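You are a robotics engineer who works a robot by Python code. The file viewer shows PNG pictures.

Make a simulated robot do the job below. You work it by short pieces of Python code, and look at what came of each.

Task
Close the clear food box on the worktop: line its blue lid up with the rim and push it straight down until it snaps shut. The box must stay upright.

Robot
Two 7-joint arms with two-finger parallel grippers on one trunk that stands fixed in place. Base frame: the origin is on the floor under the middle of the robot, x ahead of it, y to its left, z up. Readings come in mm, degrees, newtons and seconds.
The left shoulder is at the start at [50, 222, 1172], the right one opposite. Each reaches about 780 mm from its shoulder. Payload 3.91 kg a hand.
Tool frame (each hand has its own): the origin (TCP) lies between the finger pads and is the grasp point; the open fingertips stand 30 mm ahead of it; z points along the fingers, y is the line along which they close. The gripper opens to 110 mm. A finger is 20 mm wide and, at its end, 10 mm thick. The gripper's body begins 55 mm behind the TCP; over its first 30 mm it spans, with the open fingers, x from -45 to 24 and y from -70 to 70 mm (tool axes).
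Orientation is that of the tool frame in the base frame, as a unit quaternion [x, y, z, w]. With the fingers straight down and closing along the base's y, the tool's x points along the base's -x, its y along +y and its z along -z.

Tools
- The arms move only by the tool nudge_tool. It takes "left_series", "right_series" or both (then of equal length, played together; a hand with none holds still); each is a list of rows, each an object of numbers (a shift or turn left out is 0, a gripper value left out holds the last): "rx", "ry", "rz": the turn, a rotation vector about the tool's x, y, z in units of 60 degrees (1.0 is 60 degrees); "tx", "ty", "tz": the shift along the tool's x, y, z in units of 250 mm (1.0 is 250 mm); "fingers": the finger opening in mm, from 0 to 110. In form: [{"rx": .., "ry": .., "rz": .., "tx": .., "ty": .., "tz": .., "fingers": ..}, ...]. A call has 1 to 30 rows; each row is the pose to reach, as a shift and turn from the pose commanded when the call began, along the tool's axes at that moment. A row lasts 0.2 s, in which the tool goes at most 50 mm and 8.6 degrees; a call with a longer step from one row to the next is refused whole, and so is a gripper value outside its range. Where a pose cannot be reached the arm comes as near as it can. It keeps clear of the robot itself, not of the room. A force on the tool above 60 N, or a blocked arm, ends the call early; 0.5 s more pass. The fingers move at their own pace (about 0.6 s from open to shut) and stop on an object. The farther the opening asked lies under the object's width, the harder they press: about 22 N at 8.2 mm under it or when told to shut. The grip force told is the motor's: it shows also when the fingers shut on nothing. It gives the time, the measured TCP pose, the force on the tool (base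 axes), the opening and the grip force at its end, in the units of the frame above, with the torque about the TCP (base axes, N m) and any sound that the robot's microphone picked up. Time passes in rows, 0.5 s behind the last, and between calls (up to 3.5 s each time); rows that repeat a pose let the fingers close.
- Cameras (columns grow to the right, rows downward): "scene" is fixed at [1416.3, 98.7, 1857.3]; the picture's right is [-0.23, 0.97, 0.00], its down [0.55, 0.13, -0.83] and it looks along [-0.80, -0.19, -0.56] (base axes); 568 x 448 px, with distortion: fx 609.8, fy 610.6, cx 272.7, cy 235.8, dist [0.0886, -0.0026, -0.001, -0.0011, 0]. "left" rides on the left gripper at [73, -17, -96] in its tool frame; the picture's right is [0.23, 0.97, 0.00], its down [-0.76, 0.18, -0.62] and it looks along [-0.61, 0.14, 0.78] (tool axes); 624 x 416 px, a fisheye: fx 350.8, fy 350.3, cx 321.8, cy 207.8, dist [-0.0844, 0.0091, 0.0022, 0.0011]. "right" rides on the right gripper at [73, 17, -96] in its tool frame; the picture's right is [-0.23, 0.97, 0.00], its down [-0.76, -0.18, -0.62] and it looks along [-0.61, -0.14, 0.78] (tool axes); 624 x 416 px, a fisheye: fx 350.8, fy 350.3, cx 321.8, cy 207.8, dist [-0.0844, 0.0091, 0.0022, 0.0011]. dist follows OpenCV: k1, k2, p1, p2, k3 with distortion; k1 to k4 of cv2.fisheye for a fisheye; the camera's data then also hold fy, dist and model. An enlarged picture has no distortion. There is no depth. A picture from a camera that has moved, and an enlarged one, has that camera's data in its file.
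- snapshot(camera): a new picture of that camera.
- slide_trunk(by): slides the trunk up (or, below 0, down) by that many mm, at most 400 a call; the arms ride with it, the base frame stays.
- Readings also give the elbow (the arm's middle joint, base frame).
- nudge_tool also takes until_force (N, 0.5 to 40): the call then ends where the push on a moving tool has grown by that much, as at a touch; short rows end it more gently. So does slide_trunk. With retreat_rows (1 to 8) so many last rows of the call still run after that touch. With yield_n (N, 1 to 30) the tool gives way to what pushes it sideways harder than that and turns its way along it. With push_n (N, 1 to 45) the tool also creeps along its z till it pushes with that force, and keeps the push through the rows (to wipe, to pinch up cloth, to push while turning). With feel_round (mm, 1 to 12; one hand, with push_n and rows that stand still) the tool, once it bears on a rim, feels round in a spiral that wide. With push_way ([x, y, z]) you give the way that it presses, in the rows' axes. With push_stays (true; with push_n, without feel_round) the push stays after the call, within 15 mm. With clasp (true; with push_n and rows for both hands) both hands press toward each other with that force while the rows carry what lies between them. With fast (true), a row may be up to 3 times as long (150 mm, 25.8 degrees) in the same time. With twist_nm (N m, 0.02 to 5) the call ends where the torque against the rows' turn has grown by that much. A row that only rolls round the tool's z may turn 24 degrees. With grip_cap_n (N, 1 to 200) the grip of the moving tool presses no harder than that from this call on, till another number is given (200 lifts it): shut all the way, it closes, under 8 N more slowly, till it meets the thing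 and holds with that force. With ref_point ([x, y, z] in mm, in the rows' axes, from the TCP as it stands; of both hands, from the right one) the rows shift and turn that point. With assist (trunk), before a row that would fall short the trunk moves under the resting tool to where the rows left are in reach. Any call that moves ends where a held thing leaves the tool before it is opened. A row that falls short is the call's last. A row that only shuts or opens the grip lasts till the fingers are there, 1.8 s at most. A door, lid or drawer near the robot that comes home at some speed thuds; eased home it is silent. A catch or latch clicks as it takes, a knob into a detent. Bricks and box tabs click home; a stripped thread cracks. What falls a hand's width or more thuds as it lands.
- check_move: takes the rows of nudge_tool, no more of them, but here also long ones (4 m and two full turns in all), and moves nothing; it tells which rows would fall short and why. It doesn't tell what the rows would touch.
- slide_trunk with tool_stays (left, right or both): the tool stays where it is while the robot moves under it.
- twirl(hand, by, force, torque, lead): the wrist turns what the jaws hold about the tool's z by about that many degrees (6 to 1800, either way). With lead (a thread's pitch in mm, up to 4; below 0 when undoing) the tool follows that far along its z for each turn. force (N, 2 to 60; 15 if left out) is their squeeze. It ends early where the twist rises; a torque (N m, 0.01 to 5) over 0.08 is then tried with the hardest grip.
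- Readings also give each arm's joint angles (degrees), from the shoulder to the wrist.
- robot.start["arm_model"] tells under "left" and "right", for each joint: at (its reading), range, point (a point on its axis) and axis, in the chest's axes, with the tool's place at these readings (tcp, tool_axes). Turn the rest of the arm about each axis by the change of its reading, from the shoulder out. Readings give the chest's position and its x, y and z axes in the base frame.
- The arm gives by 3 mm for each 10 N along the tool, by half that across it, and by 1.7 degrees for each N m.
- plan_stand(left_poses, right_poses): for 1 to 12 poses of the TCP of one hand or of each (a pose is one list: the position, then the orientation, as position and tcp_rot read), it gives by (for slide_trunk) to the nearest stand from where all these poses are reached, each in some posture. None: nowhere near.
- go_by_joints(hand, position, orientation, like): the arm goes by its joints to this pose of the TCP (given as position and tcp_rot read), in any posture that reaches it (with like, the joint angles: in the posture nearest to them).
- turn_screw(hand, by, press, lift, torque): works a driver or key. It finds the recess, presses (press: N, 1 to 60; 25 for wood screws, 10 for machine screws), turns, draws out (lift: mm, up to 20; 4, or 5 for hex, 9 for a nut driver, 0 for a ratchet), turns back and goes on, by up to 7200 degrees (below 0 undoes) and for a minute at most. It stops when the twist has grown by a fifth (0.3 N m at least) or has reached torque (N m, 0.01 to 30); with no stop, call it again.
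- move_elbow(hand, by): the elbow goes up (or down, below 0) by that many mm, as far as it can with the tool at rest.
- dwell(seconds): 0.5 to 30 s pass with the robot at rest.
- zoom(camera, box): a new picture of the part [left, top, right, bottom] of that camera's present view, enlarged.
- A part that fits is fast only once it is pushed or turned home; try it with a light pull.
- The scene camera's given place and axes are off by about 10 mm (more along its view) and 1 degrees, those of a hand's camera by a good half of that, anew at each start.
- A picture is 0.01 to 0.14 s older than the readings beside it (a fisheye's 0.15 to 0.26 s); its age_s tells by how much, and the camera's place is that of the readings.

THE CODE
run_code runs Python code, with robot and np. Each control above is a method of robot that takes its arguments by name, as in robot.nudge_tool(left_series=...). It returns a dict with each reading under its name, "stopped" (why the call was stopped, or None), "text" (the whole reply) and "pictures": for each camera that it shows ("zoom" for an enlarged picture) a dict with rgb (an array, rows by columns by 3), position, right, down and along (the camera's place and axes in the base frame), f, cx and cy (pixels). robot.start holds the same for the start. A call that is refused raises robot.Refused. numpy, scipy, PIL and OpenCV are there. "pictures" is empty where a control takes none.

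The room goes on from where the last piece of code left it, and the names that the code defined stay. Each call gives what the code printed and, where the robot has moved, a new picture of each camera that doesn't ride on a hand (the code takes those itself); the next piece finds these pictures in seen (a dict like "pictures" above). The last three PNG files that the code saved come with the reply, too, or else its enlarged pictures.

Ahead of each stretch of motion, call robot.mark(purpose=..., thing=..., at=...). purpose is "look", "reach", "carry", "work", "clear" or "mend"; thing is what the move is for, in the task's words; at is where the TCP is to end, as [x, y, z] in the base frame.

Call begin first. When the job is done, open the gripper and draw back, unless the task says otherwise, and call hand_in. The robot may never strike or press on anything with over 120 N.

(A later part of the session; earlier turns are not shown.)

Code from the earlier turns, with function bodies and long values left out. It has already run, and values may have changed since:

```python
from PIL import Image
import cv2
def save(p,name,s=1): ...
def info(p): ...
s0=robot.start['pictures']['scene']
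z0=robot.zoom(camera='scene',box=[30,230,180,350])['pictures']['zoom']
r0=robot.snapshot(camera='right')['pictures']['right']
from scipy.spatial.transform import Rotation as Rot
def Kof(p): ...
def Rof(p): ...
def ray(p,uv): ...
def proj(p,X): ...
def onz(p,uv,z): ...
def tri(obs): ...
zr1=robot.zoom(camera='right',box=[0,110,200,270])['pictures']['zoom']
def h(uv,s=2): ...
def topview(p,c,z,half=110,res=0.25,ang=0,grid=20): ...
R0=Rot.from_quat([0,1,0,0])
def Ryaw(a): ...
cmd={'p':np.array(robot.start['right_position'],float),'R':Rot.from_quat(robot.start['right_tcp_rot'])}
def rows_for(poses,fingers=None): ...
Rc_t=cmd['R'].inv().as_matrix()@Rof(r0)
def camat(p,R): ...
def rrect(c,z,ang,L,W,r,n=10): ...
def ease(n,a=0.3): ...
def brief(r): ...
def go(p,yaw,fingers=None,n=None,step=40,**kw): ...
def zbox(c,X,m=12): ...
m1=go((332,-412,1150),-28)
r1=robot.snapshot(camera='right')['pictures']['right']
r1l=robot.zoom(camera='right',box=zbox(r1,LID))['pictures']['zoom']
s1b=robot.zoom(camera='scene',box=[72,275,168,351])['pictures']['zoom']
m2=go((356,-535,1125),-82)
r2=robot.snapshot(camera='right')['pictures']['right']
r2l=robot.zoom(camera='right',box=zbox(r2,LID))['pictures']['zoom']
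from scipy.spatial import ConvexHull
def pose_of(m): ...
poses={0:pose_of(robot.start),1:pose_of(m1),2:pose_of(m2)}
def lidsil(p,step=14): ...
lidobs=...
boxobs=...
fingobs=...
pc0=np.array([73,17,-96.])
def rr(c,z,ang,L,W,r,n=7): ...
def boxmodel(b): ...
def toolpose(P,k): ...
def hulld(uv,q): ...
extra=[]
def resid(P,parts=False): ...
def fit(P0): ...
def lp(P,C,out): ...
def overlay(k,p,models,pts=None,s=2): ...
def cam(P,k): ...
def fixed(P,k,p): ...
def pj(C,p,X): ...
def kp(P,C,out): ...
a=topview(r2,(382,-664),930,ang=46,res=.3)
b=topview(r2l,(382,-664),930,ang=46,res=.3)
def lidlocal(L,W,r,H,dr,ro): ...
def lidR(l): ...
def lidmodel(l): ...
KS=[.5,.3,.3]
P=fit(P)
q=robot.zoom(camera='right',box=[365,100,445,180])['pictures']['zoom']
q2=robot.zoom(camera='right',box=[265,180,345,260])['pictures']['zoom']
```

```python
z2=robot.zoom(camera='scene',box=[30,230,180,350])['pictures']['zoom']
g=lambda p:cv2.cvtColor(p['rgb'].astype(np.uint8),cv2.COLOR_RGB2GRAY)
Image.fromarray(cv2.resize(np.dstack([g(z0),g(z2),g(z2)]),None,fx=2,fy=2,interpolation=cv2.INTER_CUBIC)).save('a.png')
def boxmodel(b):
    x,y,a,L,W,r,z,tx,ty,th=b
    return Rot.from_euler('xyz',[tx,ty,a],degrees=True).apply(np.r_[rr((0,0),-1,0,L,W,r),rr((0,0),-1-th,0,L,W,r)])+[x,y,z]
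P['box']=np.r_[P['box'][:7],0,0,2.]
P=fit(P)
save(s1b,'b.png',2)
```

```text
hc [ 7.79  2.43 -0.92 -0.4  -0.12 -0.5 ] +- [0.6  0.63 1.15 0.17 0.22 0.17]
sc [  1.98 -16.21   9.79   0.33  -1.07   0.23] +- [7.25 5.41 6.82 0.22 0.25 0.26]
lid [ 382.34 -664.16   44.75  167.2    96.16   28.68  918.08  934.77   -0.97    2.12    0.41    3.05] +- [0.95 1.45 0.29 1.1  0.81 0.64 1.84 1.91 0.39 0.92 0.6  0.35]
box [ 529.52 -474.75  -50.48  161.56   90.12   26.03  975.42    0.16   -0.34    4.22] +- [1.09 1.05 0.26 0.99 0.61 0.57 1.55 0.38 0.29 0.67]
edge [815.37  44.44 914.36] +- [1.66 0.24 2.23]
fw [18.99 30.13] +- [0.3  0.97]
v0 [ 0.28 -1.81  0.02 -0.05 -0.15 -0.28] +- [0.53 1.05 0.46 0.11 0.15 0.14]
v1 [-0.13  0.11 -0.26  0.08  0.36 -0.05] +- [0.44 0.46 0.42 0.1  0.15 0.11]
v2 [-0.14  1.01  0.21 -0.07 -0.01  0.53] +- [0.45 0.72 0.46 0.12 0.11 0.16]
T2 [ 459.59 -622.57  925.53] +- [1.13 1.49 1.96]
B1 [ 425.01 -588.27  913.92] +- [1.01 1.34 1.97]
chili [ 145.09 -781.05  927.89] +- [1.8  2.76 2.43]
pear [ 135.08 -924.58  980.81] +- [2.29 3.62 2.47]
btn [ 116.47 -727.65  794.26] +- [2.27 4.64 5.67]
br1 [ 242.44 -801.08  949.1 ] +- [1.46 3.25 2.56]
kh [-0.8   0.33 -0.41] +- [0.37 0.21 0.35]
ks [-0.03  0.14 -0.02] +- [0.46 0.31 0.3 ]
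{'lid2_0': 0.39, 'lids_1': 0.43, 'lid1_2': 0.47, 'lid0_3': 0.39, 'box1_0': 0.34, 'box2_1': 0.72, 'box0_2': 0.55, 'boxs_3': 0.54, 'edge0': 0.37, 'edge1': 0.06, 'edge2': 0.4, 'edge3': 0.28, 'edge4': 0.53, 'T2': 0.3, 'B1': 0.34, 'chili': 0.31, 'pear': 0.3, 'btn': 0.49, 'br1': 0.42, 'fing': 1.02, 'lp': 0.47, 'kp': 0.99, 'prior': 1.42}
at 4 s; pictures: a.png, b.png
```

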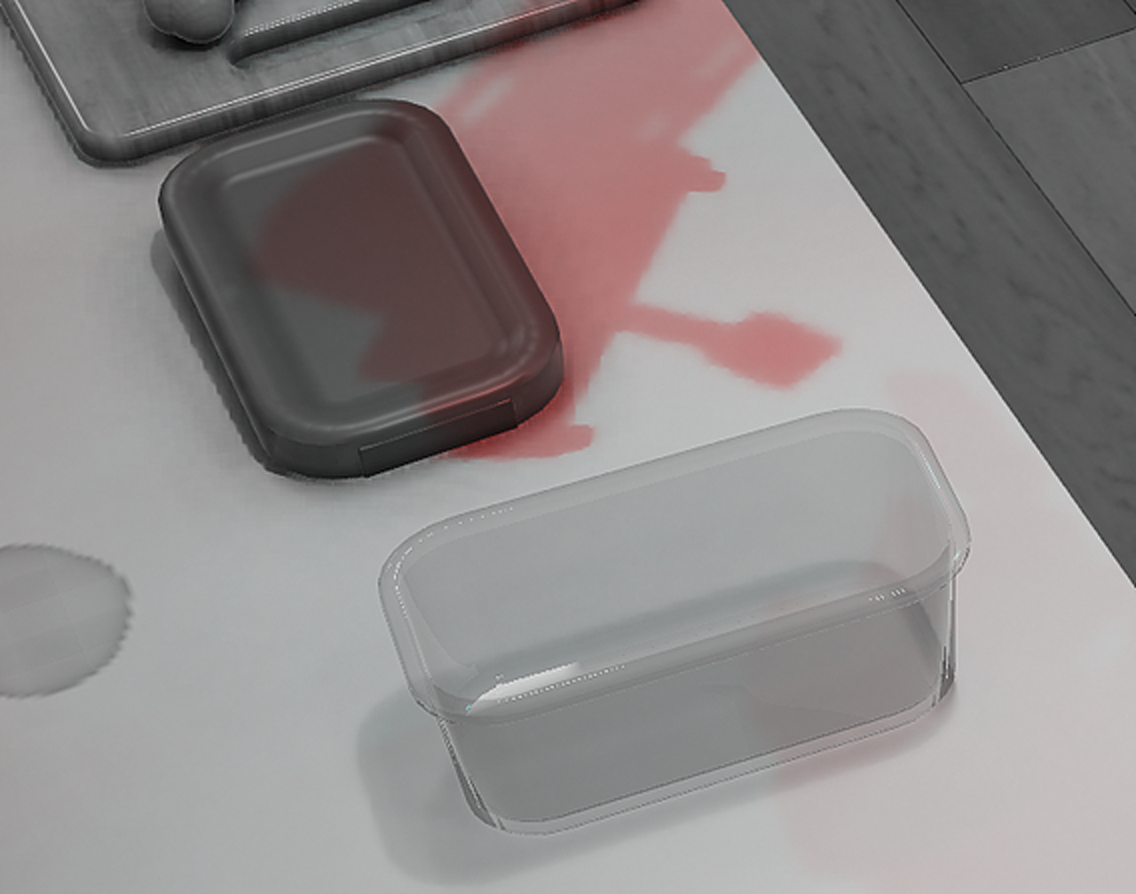

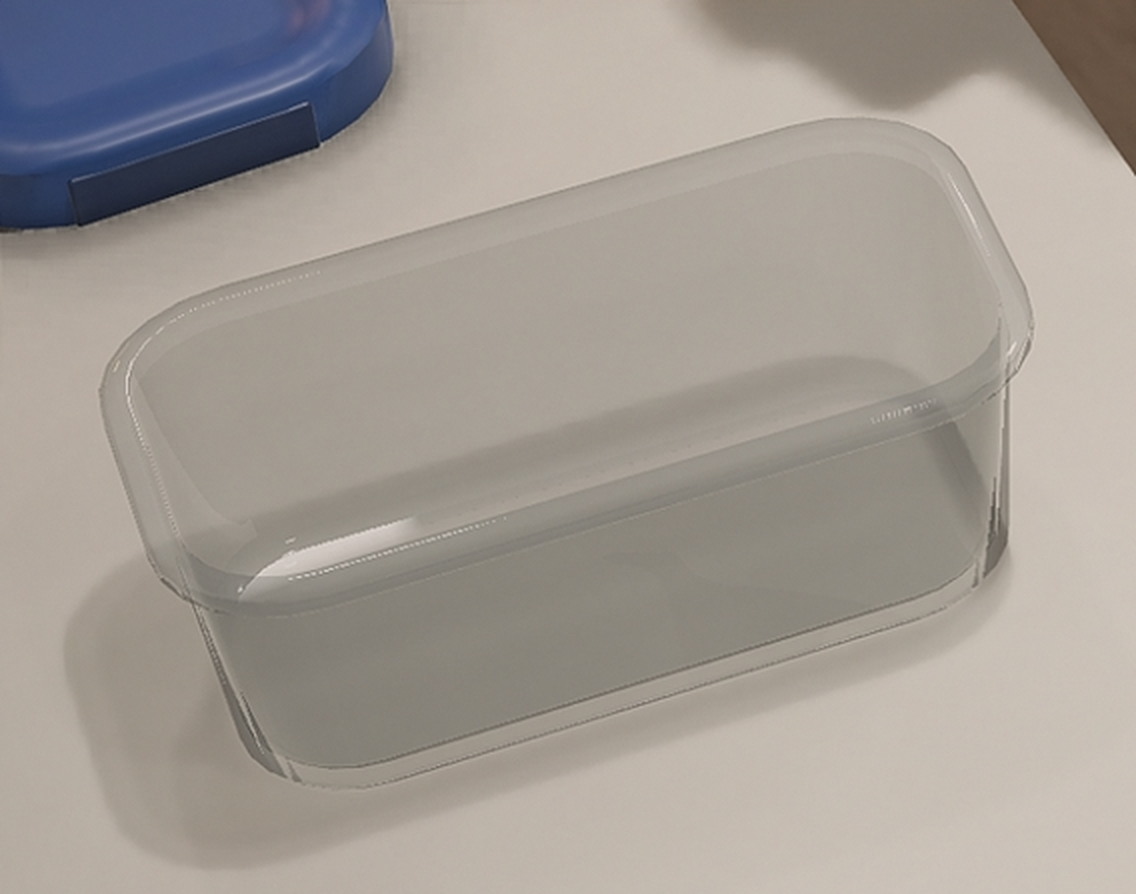

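```python
def goR(p,R,fingers=None,n=None,step=40,**kw):
    p=np.array(p,float); d=np.linalg.norm(p-cmd['p']); rv=(R*cmd['R'].inv()).as_rotvec(); da=np.degrees(np.linalg.norm(rv))
    if n is None:
        n=2
        while np.diff(np.r_[0,ease(n)]).max()*max(d/step,da/8.2)>1: n+=1
    ps=[(cmd['p']+(p-cmd['p'])*s,Rot.from_rotvec(rv*s)*cmd['R']) for s in ease(n)]
    r=robot.nudge_tool(right_series=rows_for(ps,fingers),**kw)
    cmd.update(p=p,R=R); brief(r); return r
FLIP=Rot.from_euler('x',180,degrees=True)
Rl=Rot.from_euler('xyz',[0,3.0,44.8],degrees=True); Rg=Rl*FLIP
top=np.array([382.3,-664.2,934.6])
robot.mark(purpose='reach',thing='blue lid',at=[383,-664,949])
pre=top+Rl.apply([0,0,70]); print(pre)
m3=goR(pre,Rg)
r3=robot.snapshot(camera='right')['pictures']['right']
r3l=robot.zoom(camera='right',box=[170,0,460,290])['pictures']['zoom']
s3f=robot.zoom(camera='scene',box=[20,205,140,300])['pictures']['zoom']
save(r3,'a.png',1.5);save(r3l,'b.png',2);save(s3f,'c.png',2)
```

```text
[ 384.9  -661.62 1004.5 ]
stopped None
t 6.3
right_position [386.5, -661.6, 1005.1]
right_tcp_rot [0.925, 0.379, -0.024, 0.01]
right_wrist_force [-0.6, 1.0, -0.7]
right_torque [0.03, 0.02, 0.03]
right_width 110.0
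right_grip_force 0.1
right_joint angles [-47.4, 117.8, 9.2, 47.5, -50.1, 76.0, -77.9]
right_elbow [169.6, -482.7, 1256.4]
right joints allow a turn about the tool's z of [270.0, -90.0]
chest position [0.6, -0.7, 1172.6]
at 6 s; pictures: scene, a.png, b.png, c.png
```

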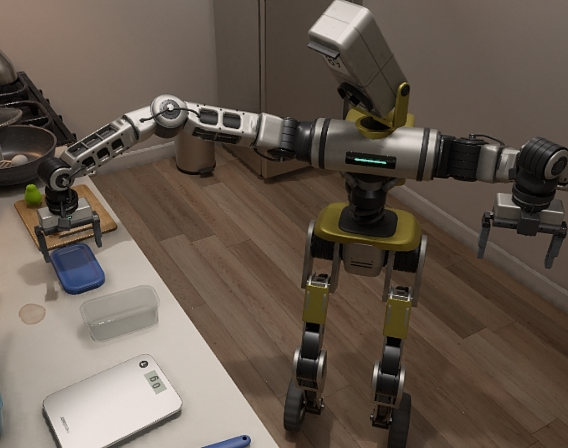

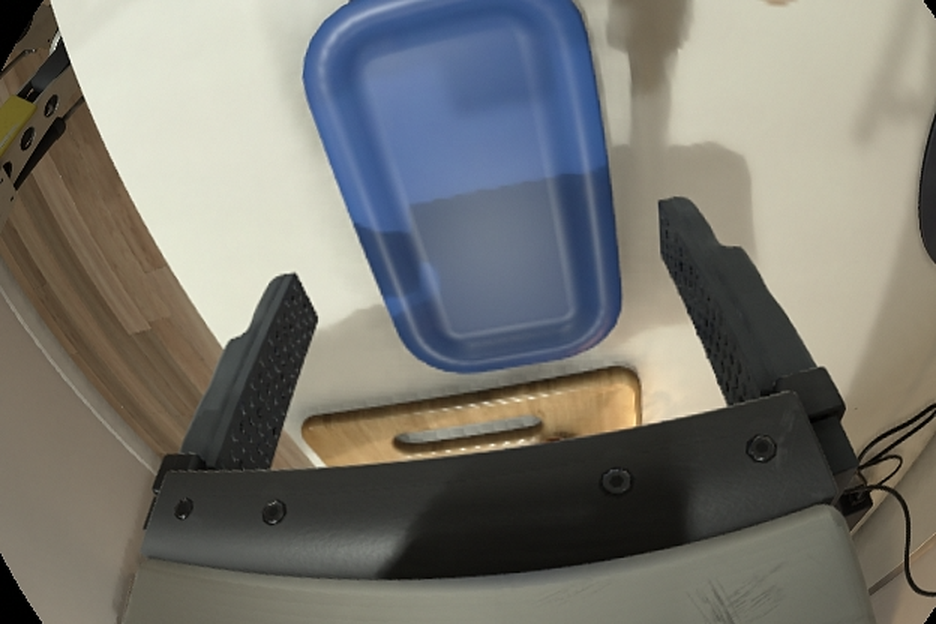

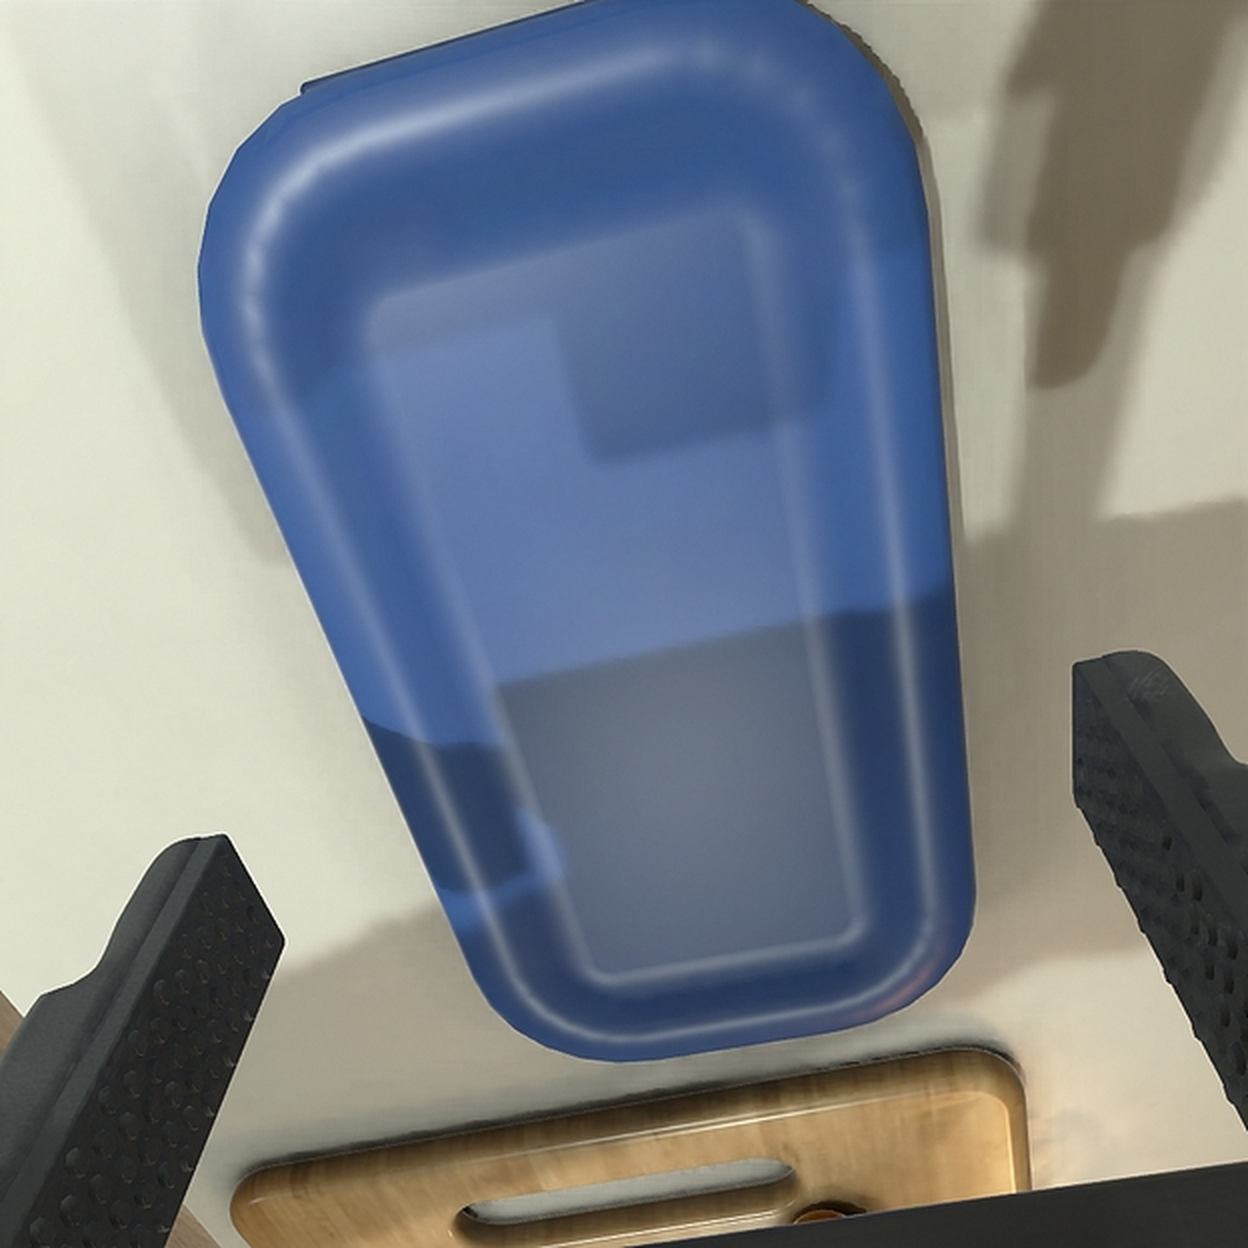

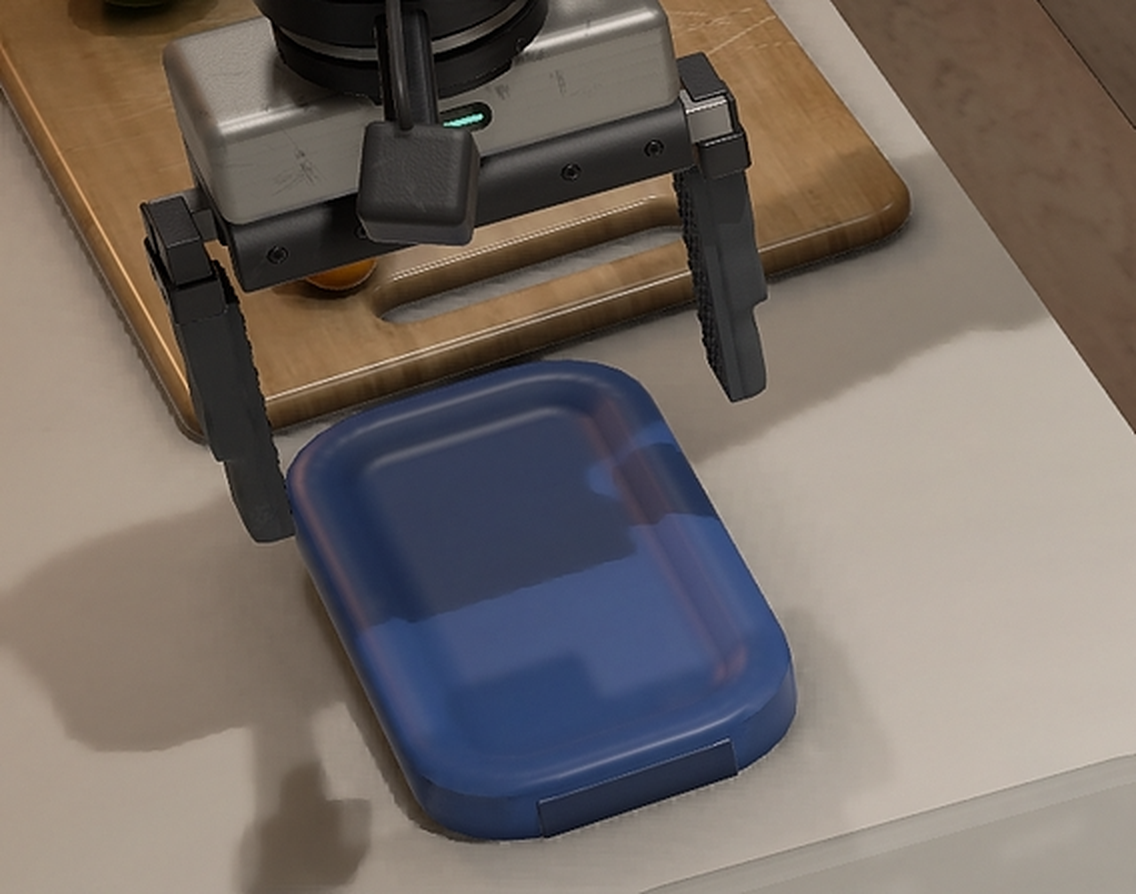

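```python
def addpose(k,m,c):
    p,R=pose_of(m); Rc=Rot.from_matrix(Rof(c)@Rc_t.T); poses[k]=((p+c['position']-Rc.apply(pc0))/2,Rot.concatenate([R,Rc]).mean()); P['v%d'%k]=np.zeros(6)
    print(p,c['position']-Rc.apply(pc0),(R*FLIP).as_euler('xyz',degrees=True),(Rc*FLIP).as_euler('xyz',degrees=True))
addpose(3,m3,r3)
q3=h([(275,110),(236,150),(209,205),(198,270),(203,335),(225,398),(290,548),(363,718),(437,888),(470,965),(492,1005),(525,1035),(570,1054),(620,1061),(700,1054),(800,1037),(860,1025),(910,1004),(945,976),(968,940),(975,895),(966,770),(952,580),(940,400),(926,210),(913,138),(884,76),(840,26)])
print(hulld(pj(cam(P,3),r3l,lidmodel(P['lid'])),q3))
lidobs.append((3,r3l,q3))
fingobs+= [('s',3,s3f,h((733,404)),1,-1),('s',3,s3f,h((295,537)),1,1)]
P=fit(P)
def lid_in_tool(P,k,key='lid'):
    p,R=toolpose(P,k); l=P[key]; return R.inv().apply(np.array([l[0],l[1],l[7]])-p),(R.inv()*lidR(l)*FLIP).as_euler('xyz',degrees=True)
print(lid_in_tool(P,3))
Image.fromarray(overlay(3,r3l,[lidmodel(P['lid'])],q3)).save('a.png')
```

```text
[ 386.5 -661.6 1005.1] [ 385.17 -659.84 1005.49] [-0.02  2.98 44.56] [ 0.14  3.14 44.63]
[-4.07 -4.14 -4.58 -4.84 -4.33 -4.85 -4.21 -3.17 -2.6  -2.1  -1.68 -0.31 -0.18  0.16  1.98  2.02  2.22  2.35  3.03  2.8   0.65 -0.32 -0.49 -0.02
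 -0.19  0.31  0.46  0.18]
hc [ 7.72  2.71 -1.01 -0.29 -0.08 -0.49] +- [0.56 0.48 1.13 0.14 0.21 0.14]
sc [ -0.29 -13.43   7.59   0.23  -1.05   0.3 ] +- [6.37 4.79 5.34 0.18 0.22 0.24]
lid [ 382.09 -664.57   44.7   167.5    95.94   28.36  918.44  934.77   -0.76    2.19   -0.22    3.27] +- [0.53 0.61 0.2  0.83 0.66 0.53 1.4  1.43 0.36 0.89 0.44 0.26]
box [ 529.13 -474.93  -50.5   161.31   90.06   26.01  975.35    0.05   -0.38    4.18] +- [0.72 0.69 0.22 0.77 0.54 0.56 1.29 0.36 0.27 0.67]
edge [815.63  44.48 914.25] +- [1.41 0.22 1.95]
fw [18.98 30.12] +- [0.31 0.97]
v0 [ 0.27 -1.69 -0.01 -0.04 -0.14 -0.29] +- [0.52 0.96 0.46 0.1  0.14 0.13]
v1 [-0.09  0.03 -0.32  0.09  0.36 -0.04] +- [0.43 0.43 0.43 0.1  0.15 0.1 ]
v2 [-0.05  0.81  0.26 -0.15 -0.01  0.58] +- [0.38 0.53 0.4  0.13 0.1  0.14]
T2 [ 459.34 -622.86  925.62] +- [0.72 0.94 1.59]
B1 [ 424.76 -588.64  913.98] +- [0.67 0.84 1.59]
chili [ 144.67 -782.3   927.87] +- [1.33 2.04 2.01]
pear [ 134.72 -925.82  981.12] +- [1.78 2.68 2.05]
btn [ 115.98 -728.42  794.55] +- [1.89 4.35 5.34]
br1 [ 242.25 -802.14  949.17] +- [1.09 2.66 2.25]
kh [-0.76  0.34 -0.42] +- [0.35 0.2  0.33]
ks [-0.03  0.22 -0.03] +- [0.45 0.34 0.3 ]
v3 [-0.12  0.13  0.04  0.04 -0.01  0.  ] +- [0.46 0.47 0.44 0.12 0.12 0.11]
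{'lid2_0': 0.43, 'lids_1': 0.41, 'lid1_2': 0.54, 'lid0_3': 0.4, 'lid3_4': 0.35, 'box1_0': 0.33, 'box2_1': 0.72, 'box0_2': 0.57, 'boxs_3': 0.54, 'edge0': 0.45, 'edge1': 0.05, 'edge2': 0.4, 'edge3': 0.29, 'edge4': 0.54, 'T2': 0.33, 'B1': 0.32, 'chili': 0.3, 'pear': 0.2, 'btn': 0.48, 'br1': 0.44, 'fing': 1.06, 'lp': 0.38, 'kp': 1.0, 'prior': 1.32}
(array([-1.65,  0.39, 70.75]), array([-0.31, -0.25, -0.1 ]))
at 6 s; pictures: a.png
```

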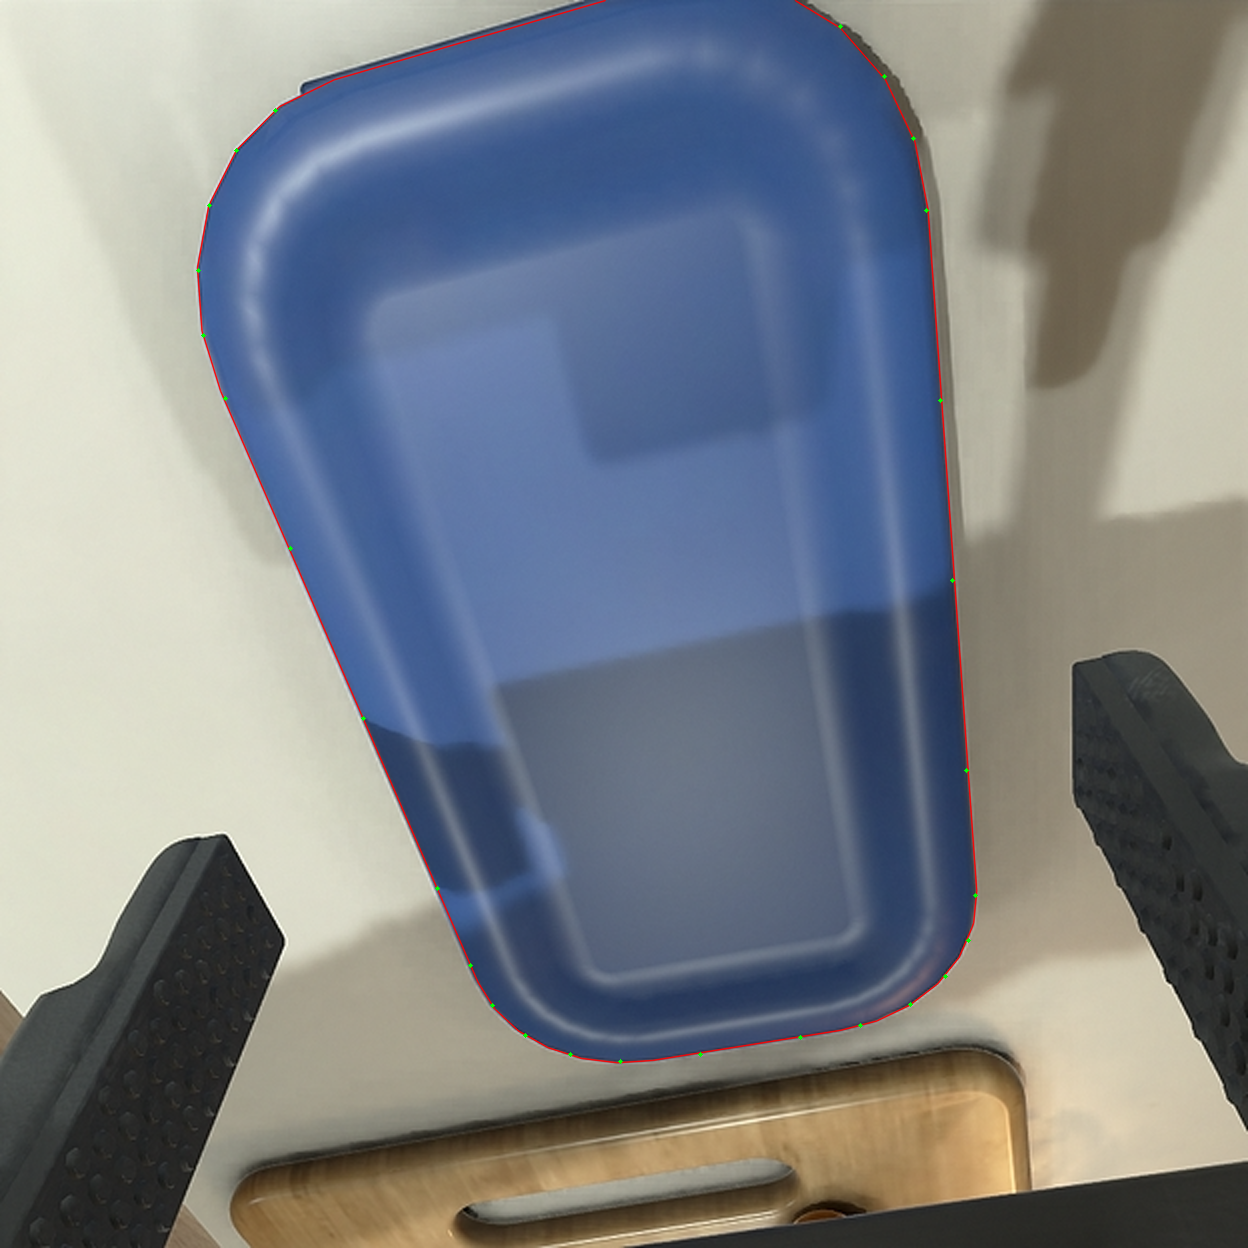

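```python
Rl=Rot.from_euler('xyz',[0,3.15,44.85],degrees=True); Rg=Rl*FLIP
tgt=cmd['p']+cmd['R'].apply([-1.5,0.4,56.0])
robot.mark(purpose='reach',thing='blue lid',at=[float(v) for v in tgt])
rv=(Rg*cmd['R'].inv()).as_rotvec()
ss=[0.15,0.42,0.69,0.88,0.97,1.0]
ps=[(cmd['p']+(tgt-cmd['p'])*s,Rot.from_rotvec(rv*s)*cmd['R']) for s in ss]+[(tgt,Rg)]
m4=robot.nudge_tool(right_series=rows_for(ps,[110]*6+[80])); cmd.update(p=tgt,R=Rg); brief(m4); print(m4['text'][-300:])
r4=robot.snapshot(camera='right')['pictures']['right']
r4l=robot.zoom(camera='right',box=[130,0,500,320])['pictures']['zoom']
s4f=robot.zoom(camera='scene',box=[20,215,140,310])['pictures']['zoom']
save(r4,'a.png',1.5);save(r4l,'b.png',2);save(s4f,'c.png',2)
```

```text
stopped None
t 8.3
right_position [381.5, -665.6, 949.0]
right_tcp_rot [0.925, 0.38, -0.024, 0.01]
right_wrist_force [-0.2, 0.1, 0.0]
right_torque [-0.01, 0.01, -0.01]
right_width 97.2
right_grip_force 22.0
right_joint angles [-57.5, 116.6, 12.1, 46.7, -47.0, 69.3, -79.4]
right_elbow [176.0, -484.2, 1228.5]
right joints allow a turn about the tool's z of [270.0, -90.0]
chest position [0.6, -0.8, 1172.6]
 [-57.5, 116.6, 12.1, 46.7, -47.0, 69.3, -79.4]
right_elbow: [176.0, -484.2, 1228.5]
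right joints allow a turn about the tool's z of: [270.0, -90.0]
trunk travel left (down, up): [-414.0, 68.0]
chest position: [0.6, -0.8, 1172.6]
chest axes: [[1.0, 0.0, 0.0], [0.0, 1.0, 0.0001], [0.0, -0.0001, 1.0]]
at 8 s; pictures: scene, a.png, b.png, c.png
```

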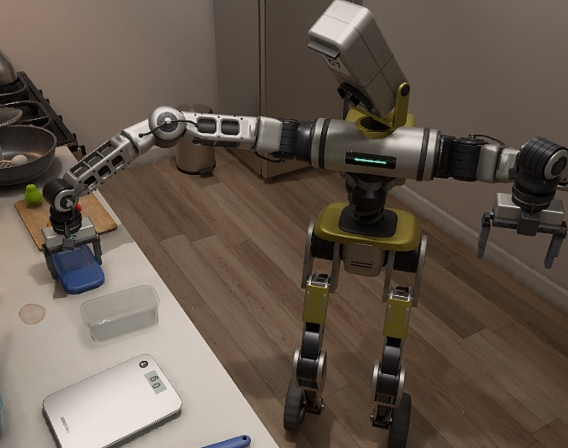

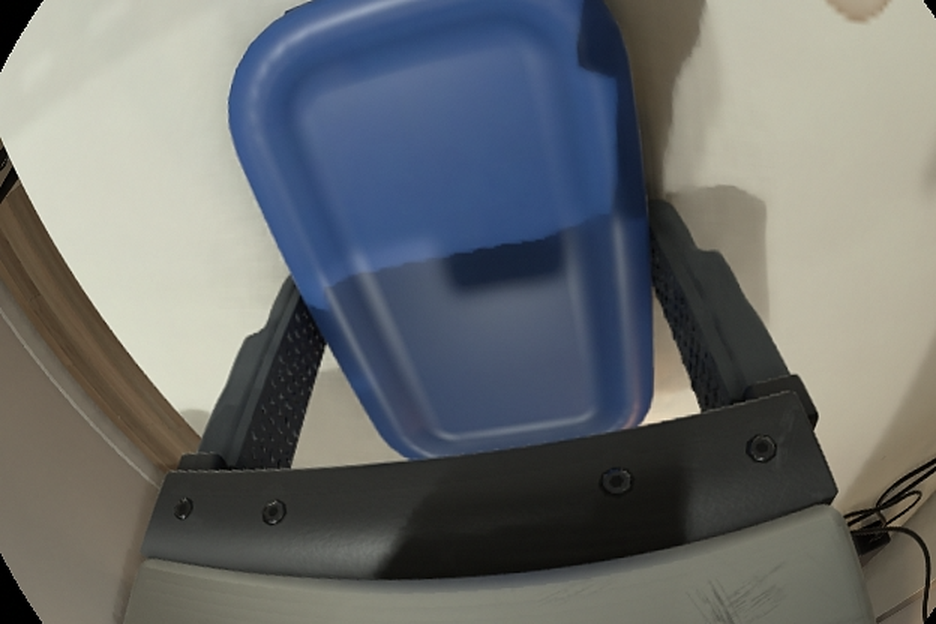

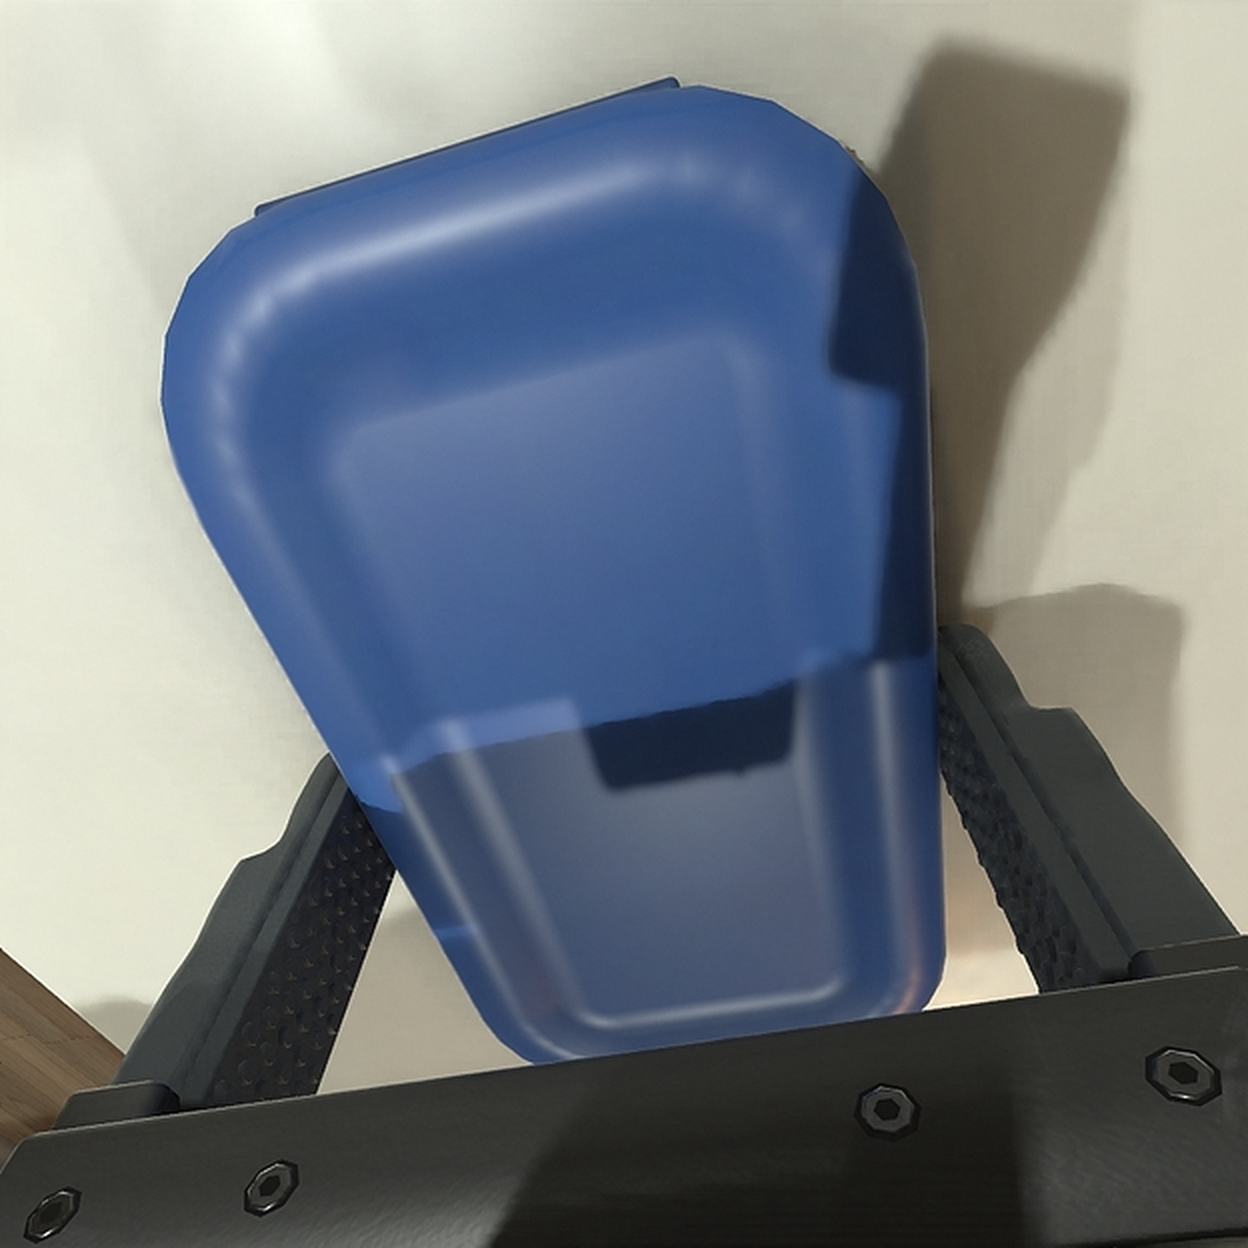

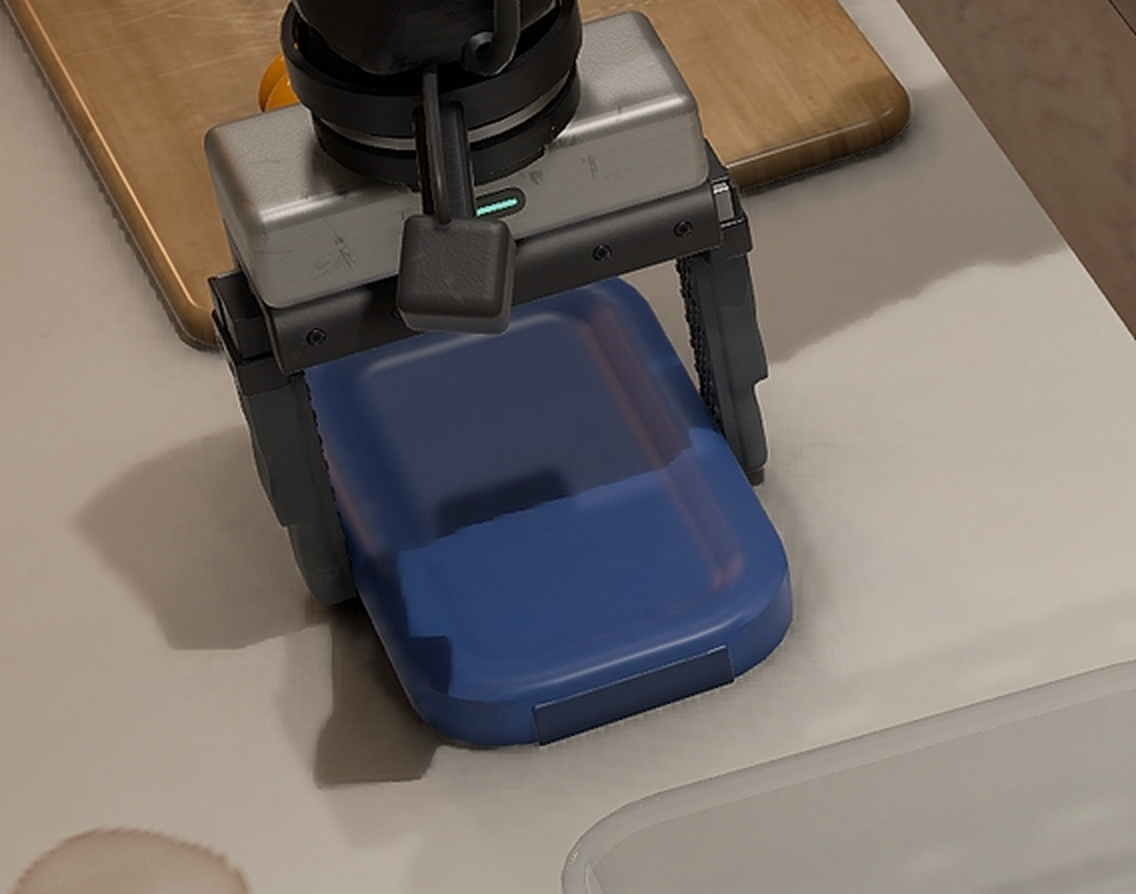

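```python
Rb=Rot.from_euler('xyz',[0,0,129.5],degrees=True)*FLIP
bc=np.array([529.1,-474.9,975.3]); e_s=np.array([np.cos(np.radians(39.5)),np.sin(np.radians(39.5)),0])
end=bc-32*e_s+[0,0,64]
p0=cmd['p'].copy(); c1=p0+[0,0,110]; c2=end-70*e_s+[0,0,20]
n=15; rv=(Rb*cmd['R'].inv()).as_rotvec()
ts=ease(n,0.25); rs=np.r_[0,ease(n-1,0.22)]
ps=[((1-t)**3*p0+3*t*(1-t)**2*c1+3*t*t*(1-t)*c2+t**3*end,Rot.from_rotvec(rv*s)*cmd['R']) for t,s in zip(ts,rs)]
Bd=np.concatenate([rrect(bc,z,129.5,162,91,26) for z in (975,955,935)])
for (p,R),(pp,RR) in zip(ps,[(p0,cmd['R'])]+ps):
    X=p+R.apply(rrect((0,0),37,0,170,118,26)); print(p,round(np.linalg.norm(p-pp),1),round(np.degrees((R*RR.inv()).magnitude()),1),round(np.linalg.norm(X[:,None]-Bd,axis=2).min(),1))
rows=rows_for(ps); ck=robot.check_move(right_series=rows)['text']; print(ck)
if 'every row is in reach' in ck:
    robot.mark(purpose='carry',thing='blue lid',at=[529,-475,997])
    m5=robot.nudge_tool(right_series=rows); cmd.update(p=end,R=Rb); brief(m5)
    r5=robot.snapshot(camera='right')['pictures']['right']
    r5l=robot.zoom(camera='right',box=[130,0,500,320])['pictures']['zoom']
    s5f=robot.zoom(camera='scene',box=[45,240,185,350])['pictures']['zoom']
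    save(r5,'a.png',1.5);save(r5l,'b.png',2);save(s5f,'c.png',2)
```

```text
[ 382.07 -664.97  952.52] 3.9 0.0 107.7
[ 382.49 -664.2   963.55] 11.1 1.3 104.4
[ 384.27 -661.01  980.19] 17.0 3.8 98.0
[ 388.83 -652.95  999.98] 21.9 6.3 86.3
[ 396.12 -640.39 1016.97] 22.3 7.8 70.8
[ 405.56 -624.62 1029.95] 22.5 7.8 55.0
[ 416.79 -606.51 1039.3 ] 23.3 7.8 41.5
[ 429.47 -586.9  1045.39] 24.1 7.8 33.6
[ 443.25 -566.68 1048.6 ] 24.7 7.8 34.4
[ 457.79 -546.7  1049.29] 24.7 7.8 35.7
[ 472.74 -527.83 1047.84] 24.1 7.8 34.8
[ 486.76 -511.98 1044.88] 21.4 7.8 32.3
[ 496.65 -502.1  1041.99] 14.3 6.3 29.7
[ 502.48 -496.87 1040.  ] 8.1 3.8 28.0
[ 504.41 -495.25 1039.3 ] 2.6 1.3 27.3
every row is in reach
stopped None
t 11.8
right_position [504.2, -494.8, 1041.2]
right_tcp_rot [0.426, 0.905, -0.001, 0.001]
right_wrist_force [0.1, -0.1, -0.1]
right_torque [0.05, -0.02, -0.02]
right_width 97.2
right_grip_force 21.9
right_joint angles [-53.5, 132.2, 26.7, 57.2, -50.7, 77.3, -138.2]
right_elbow [226.7, -434.1, 1279.5]
right joints allow a turn about the tool's z of [320.0, -30.0]
chest position [0.6, -0.7, 1172.6]
at 12 s; pictures: scene, a.png, b.png, c.png
```

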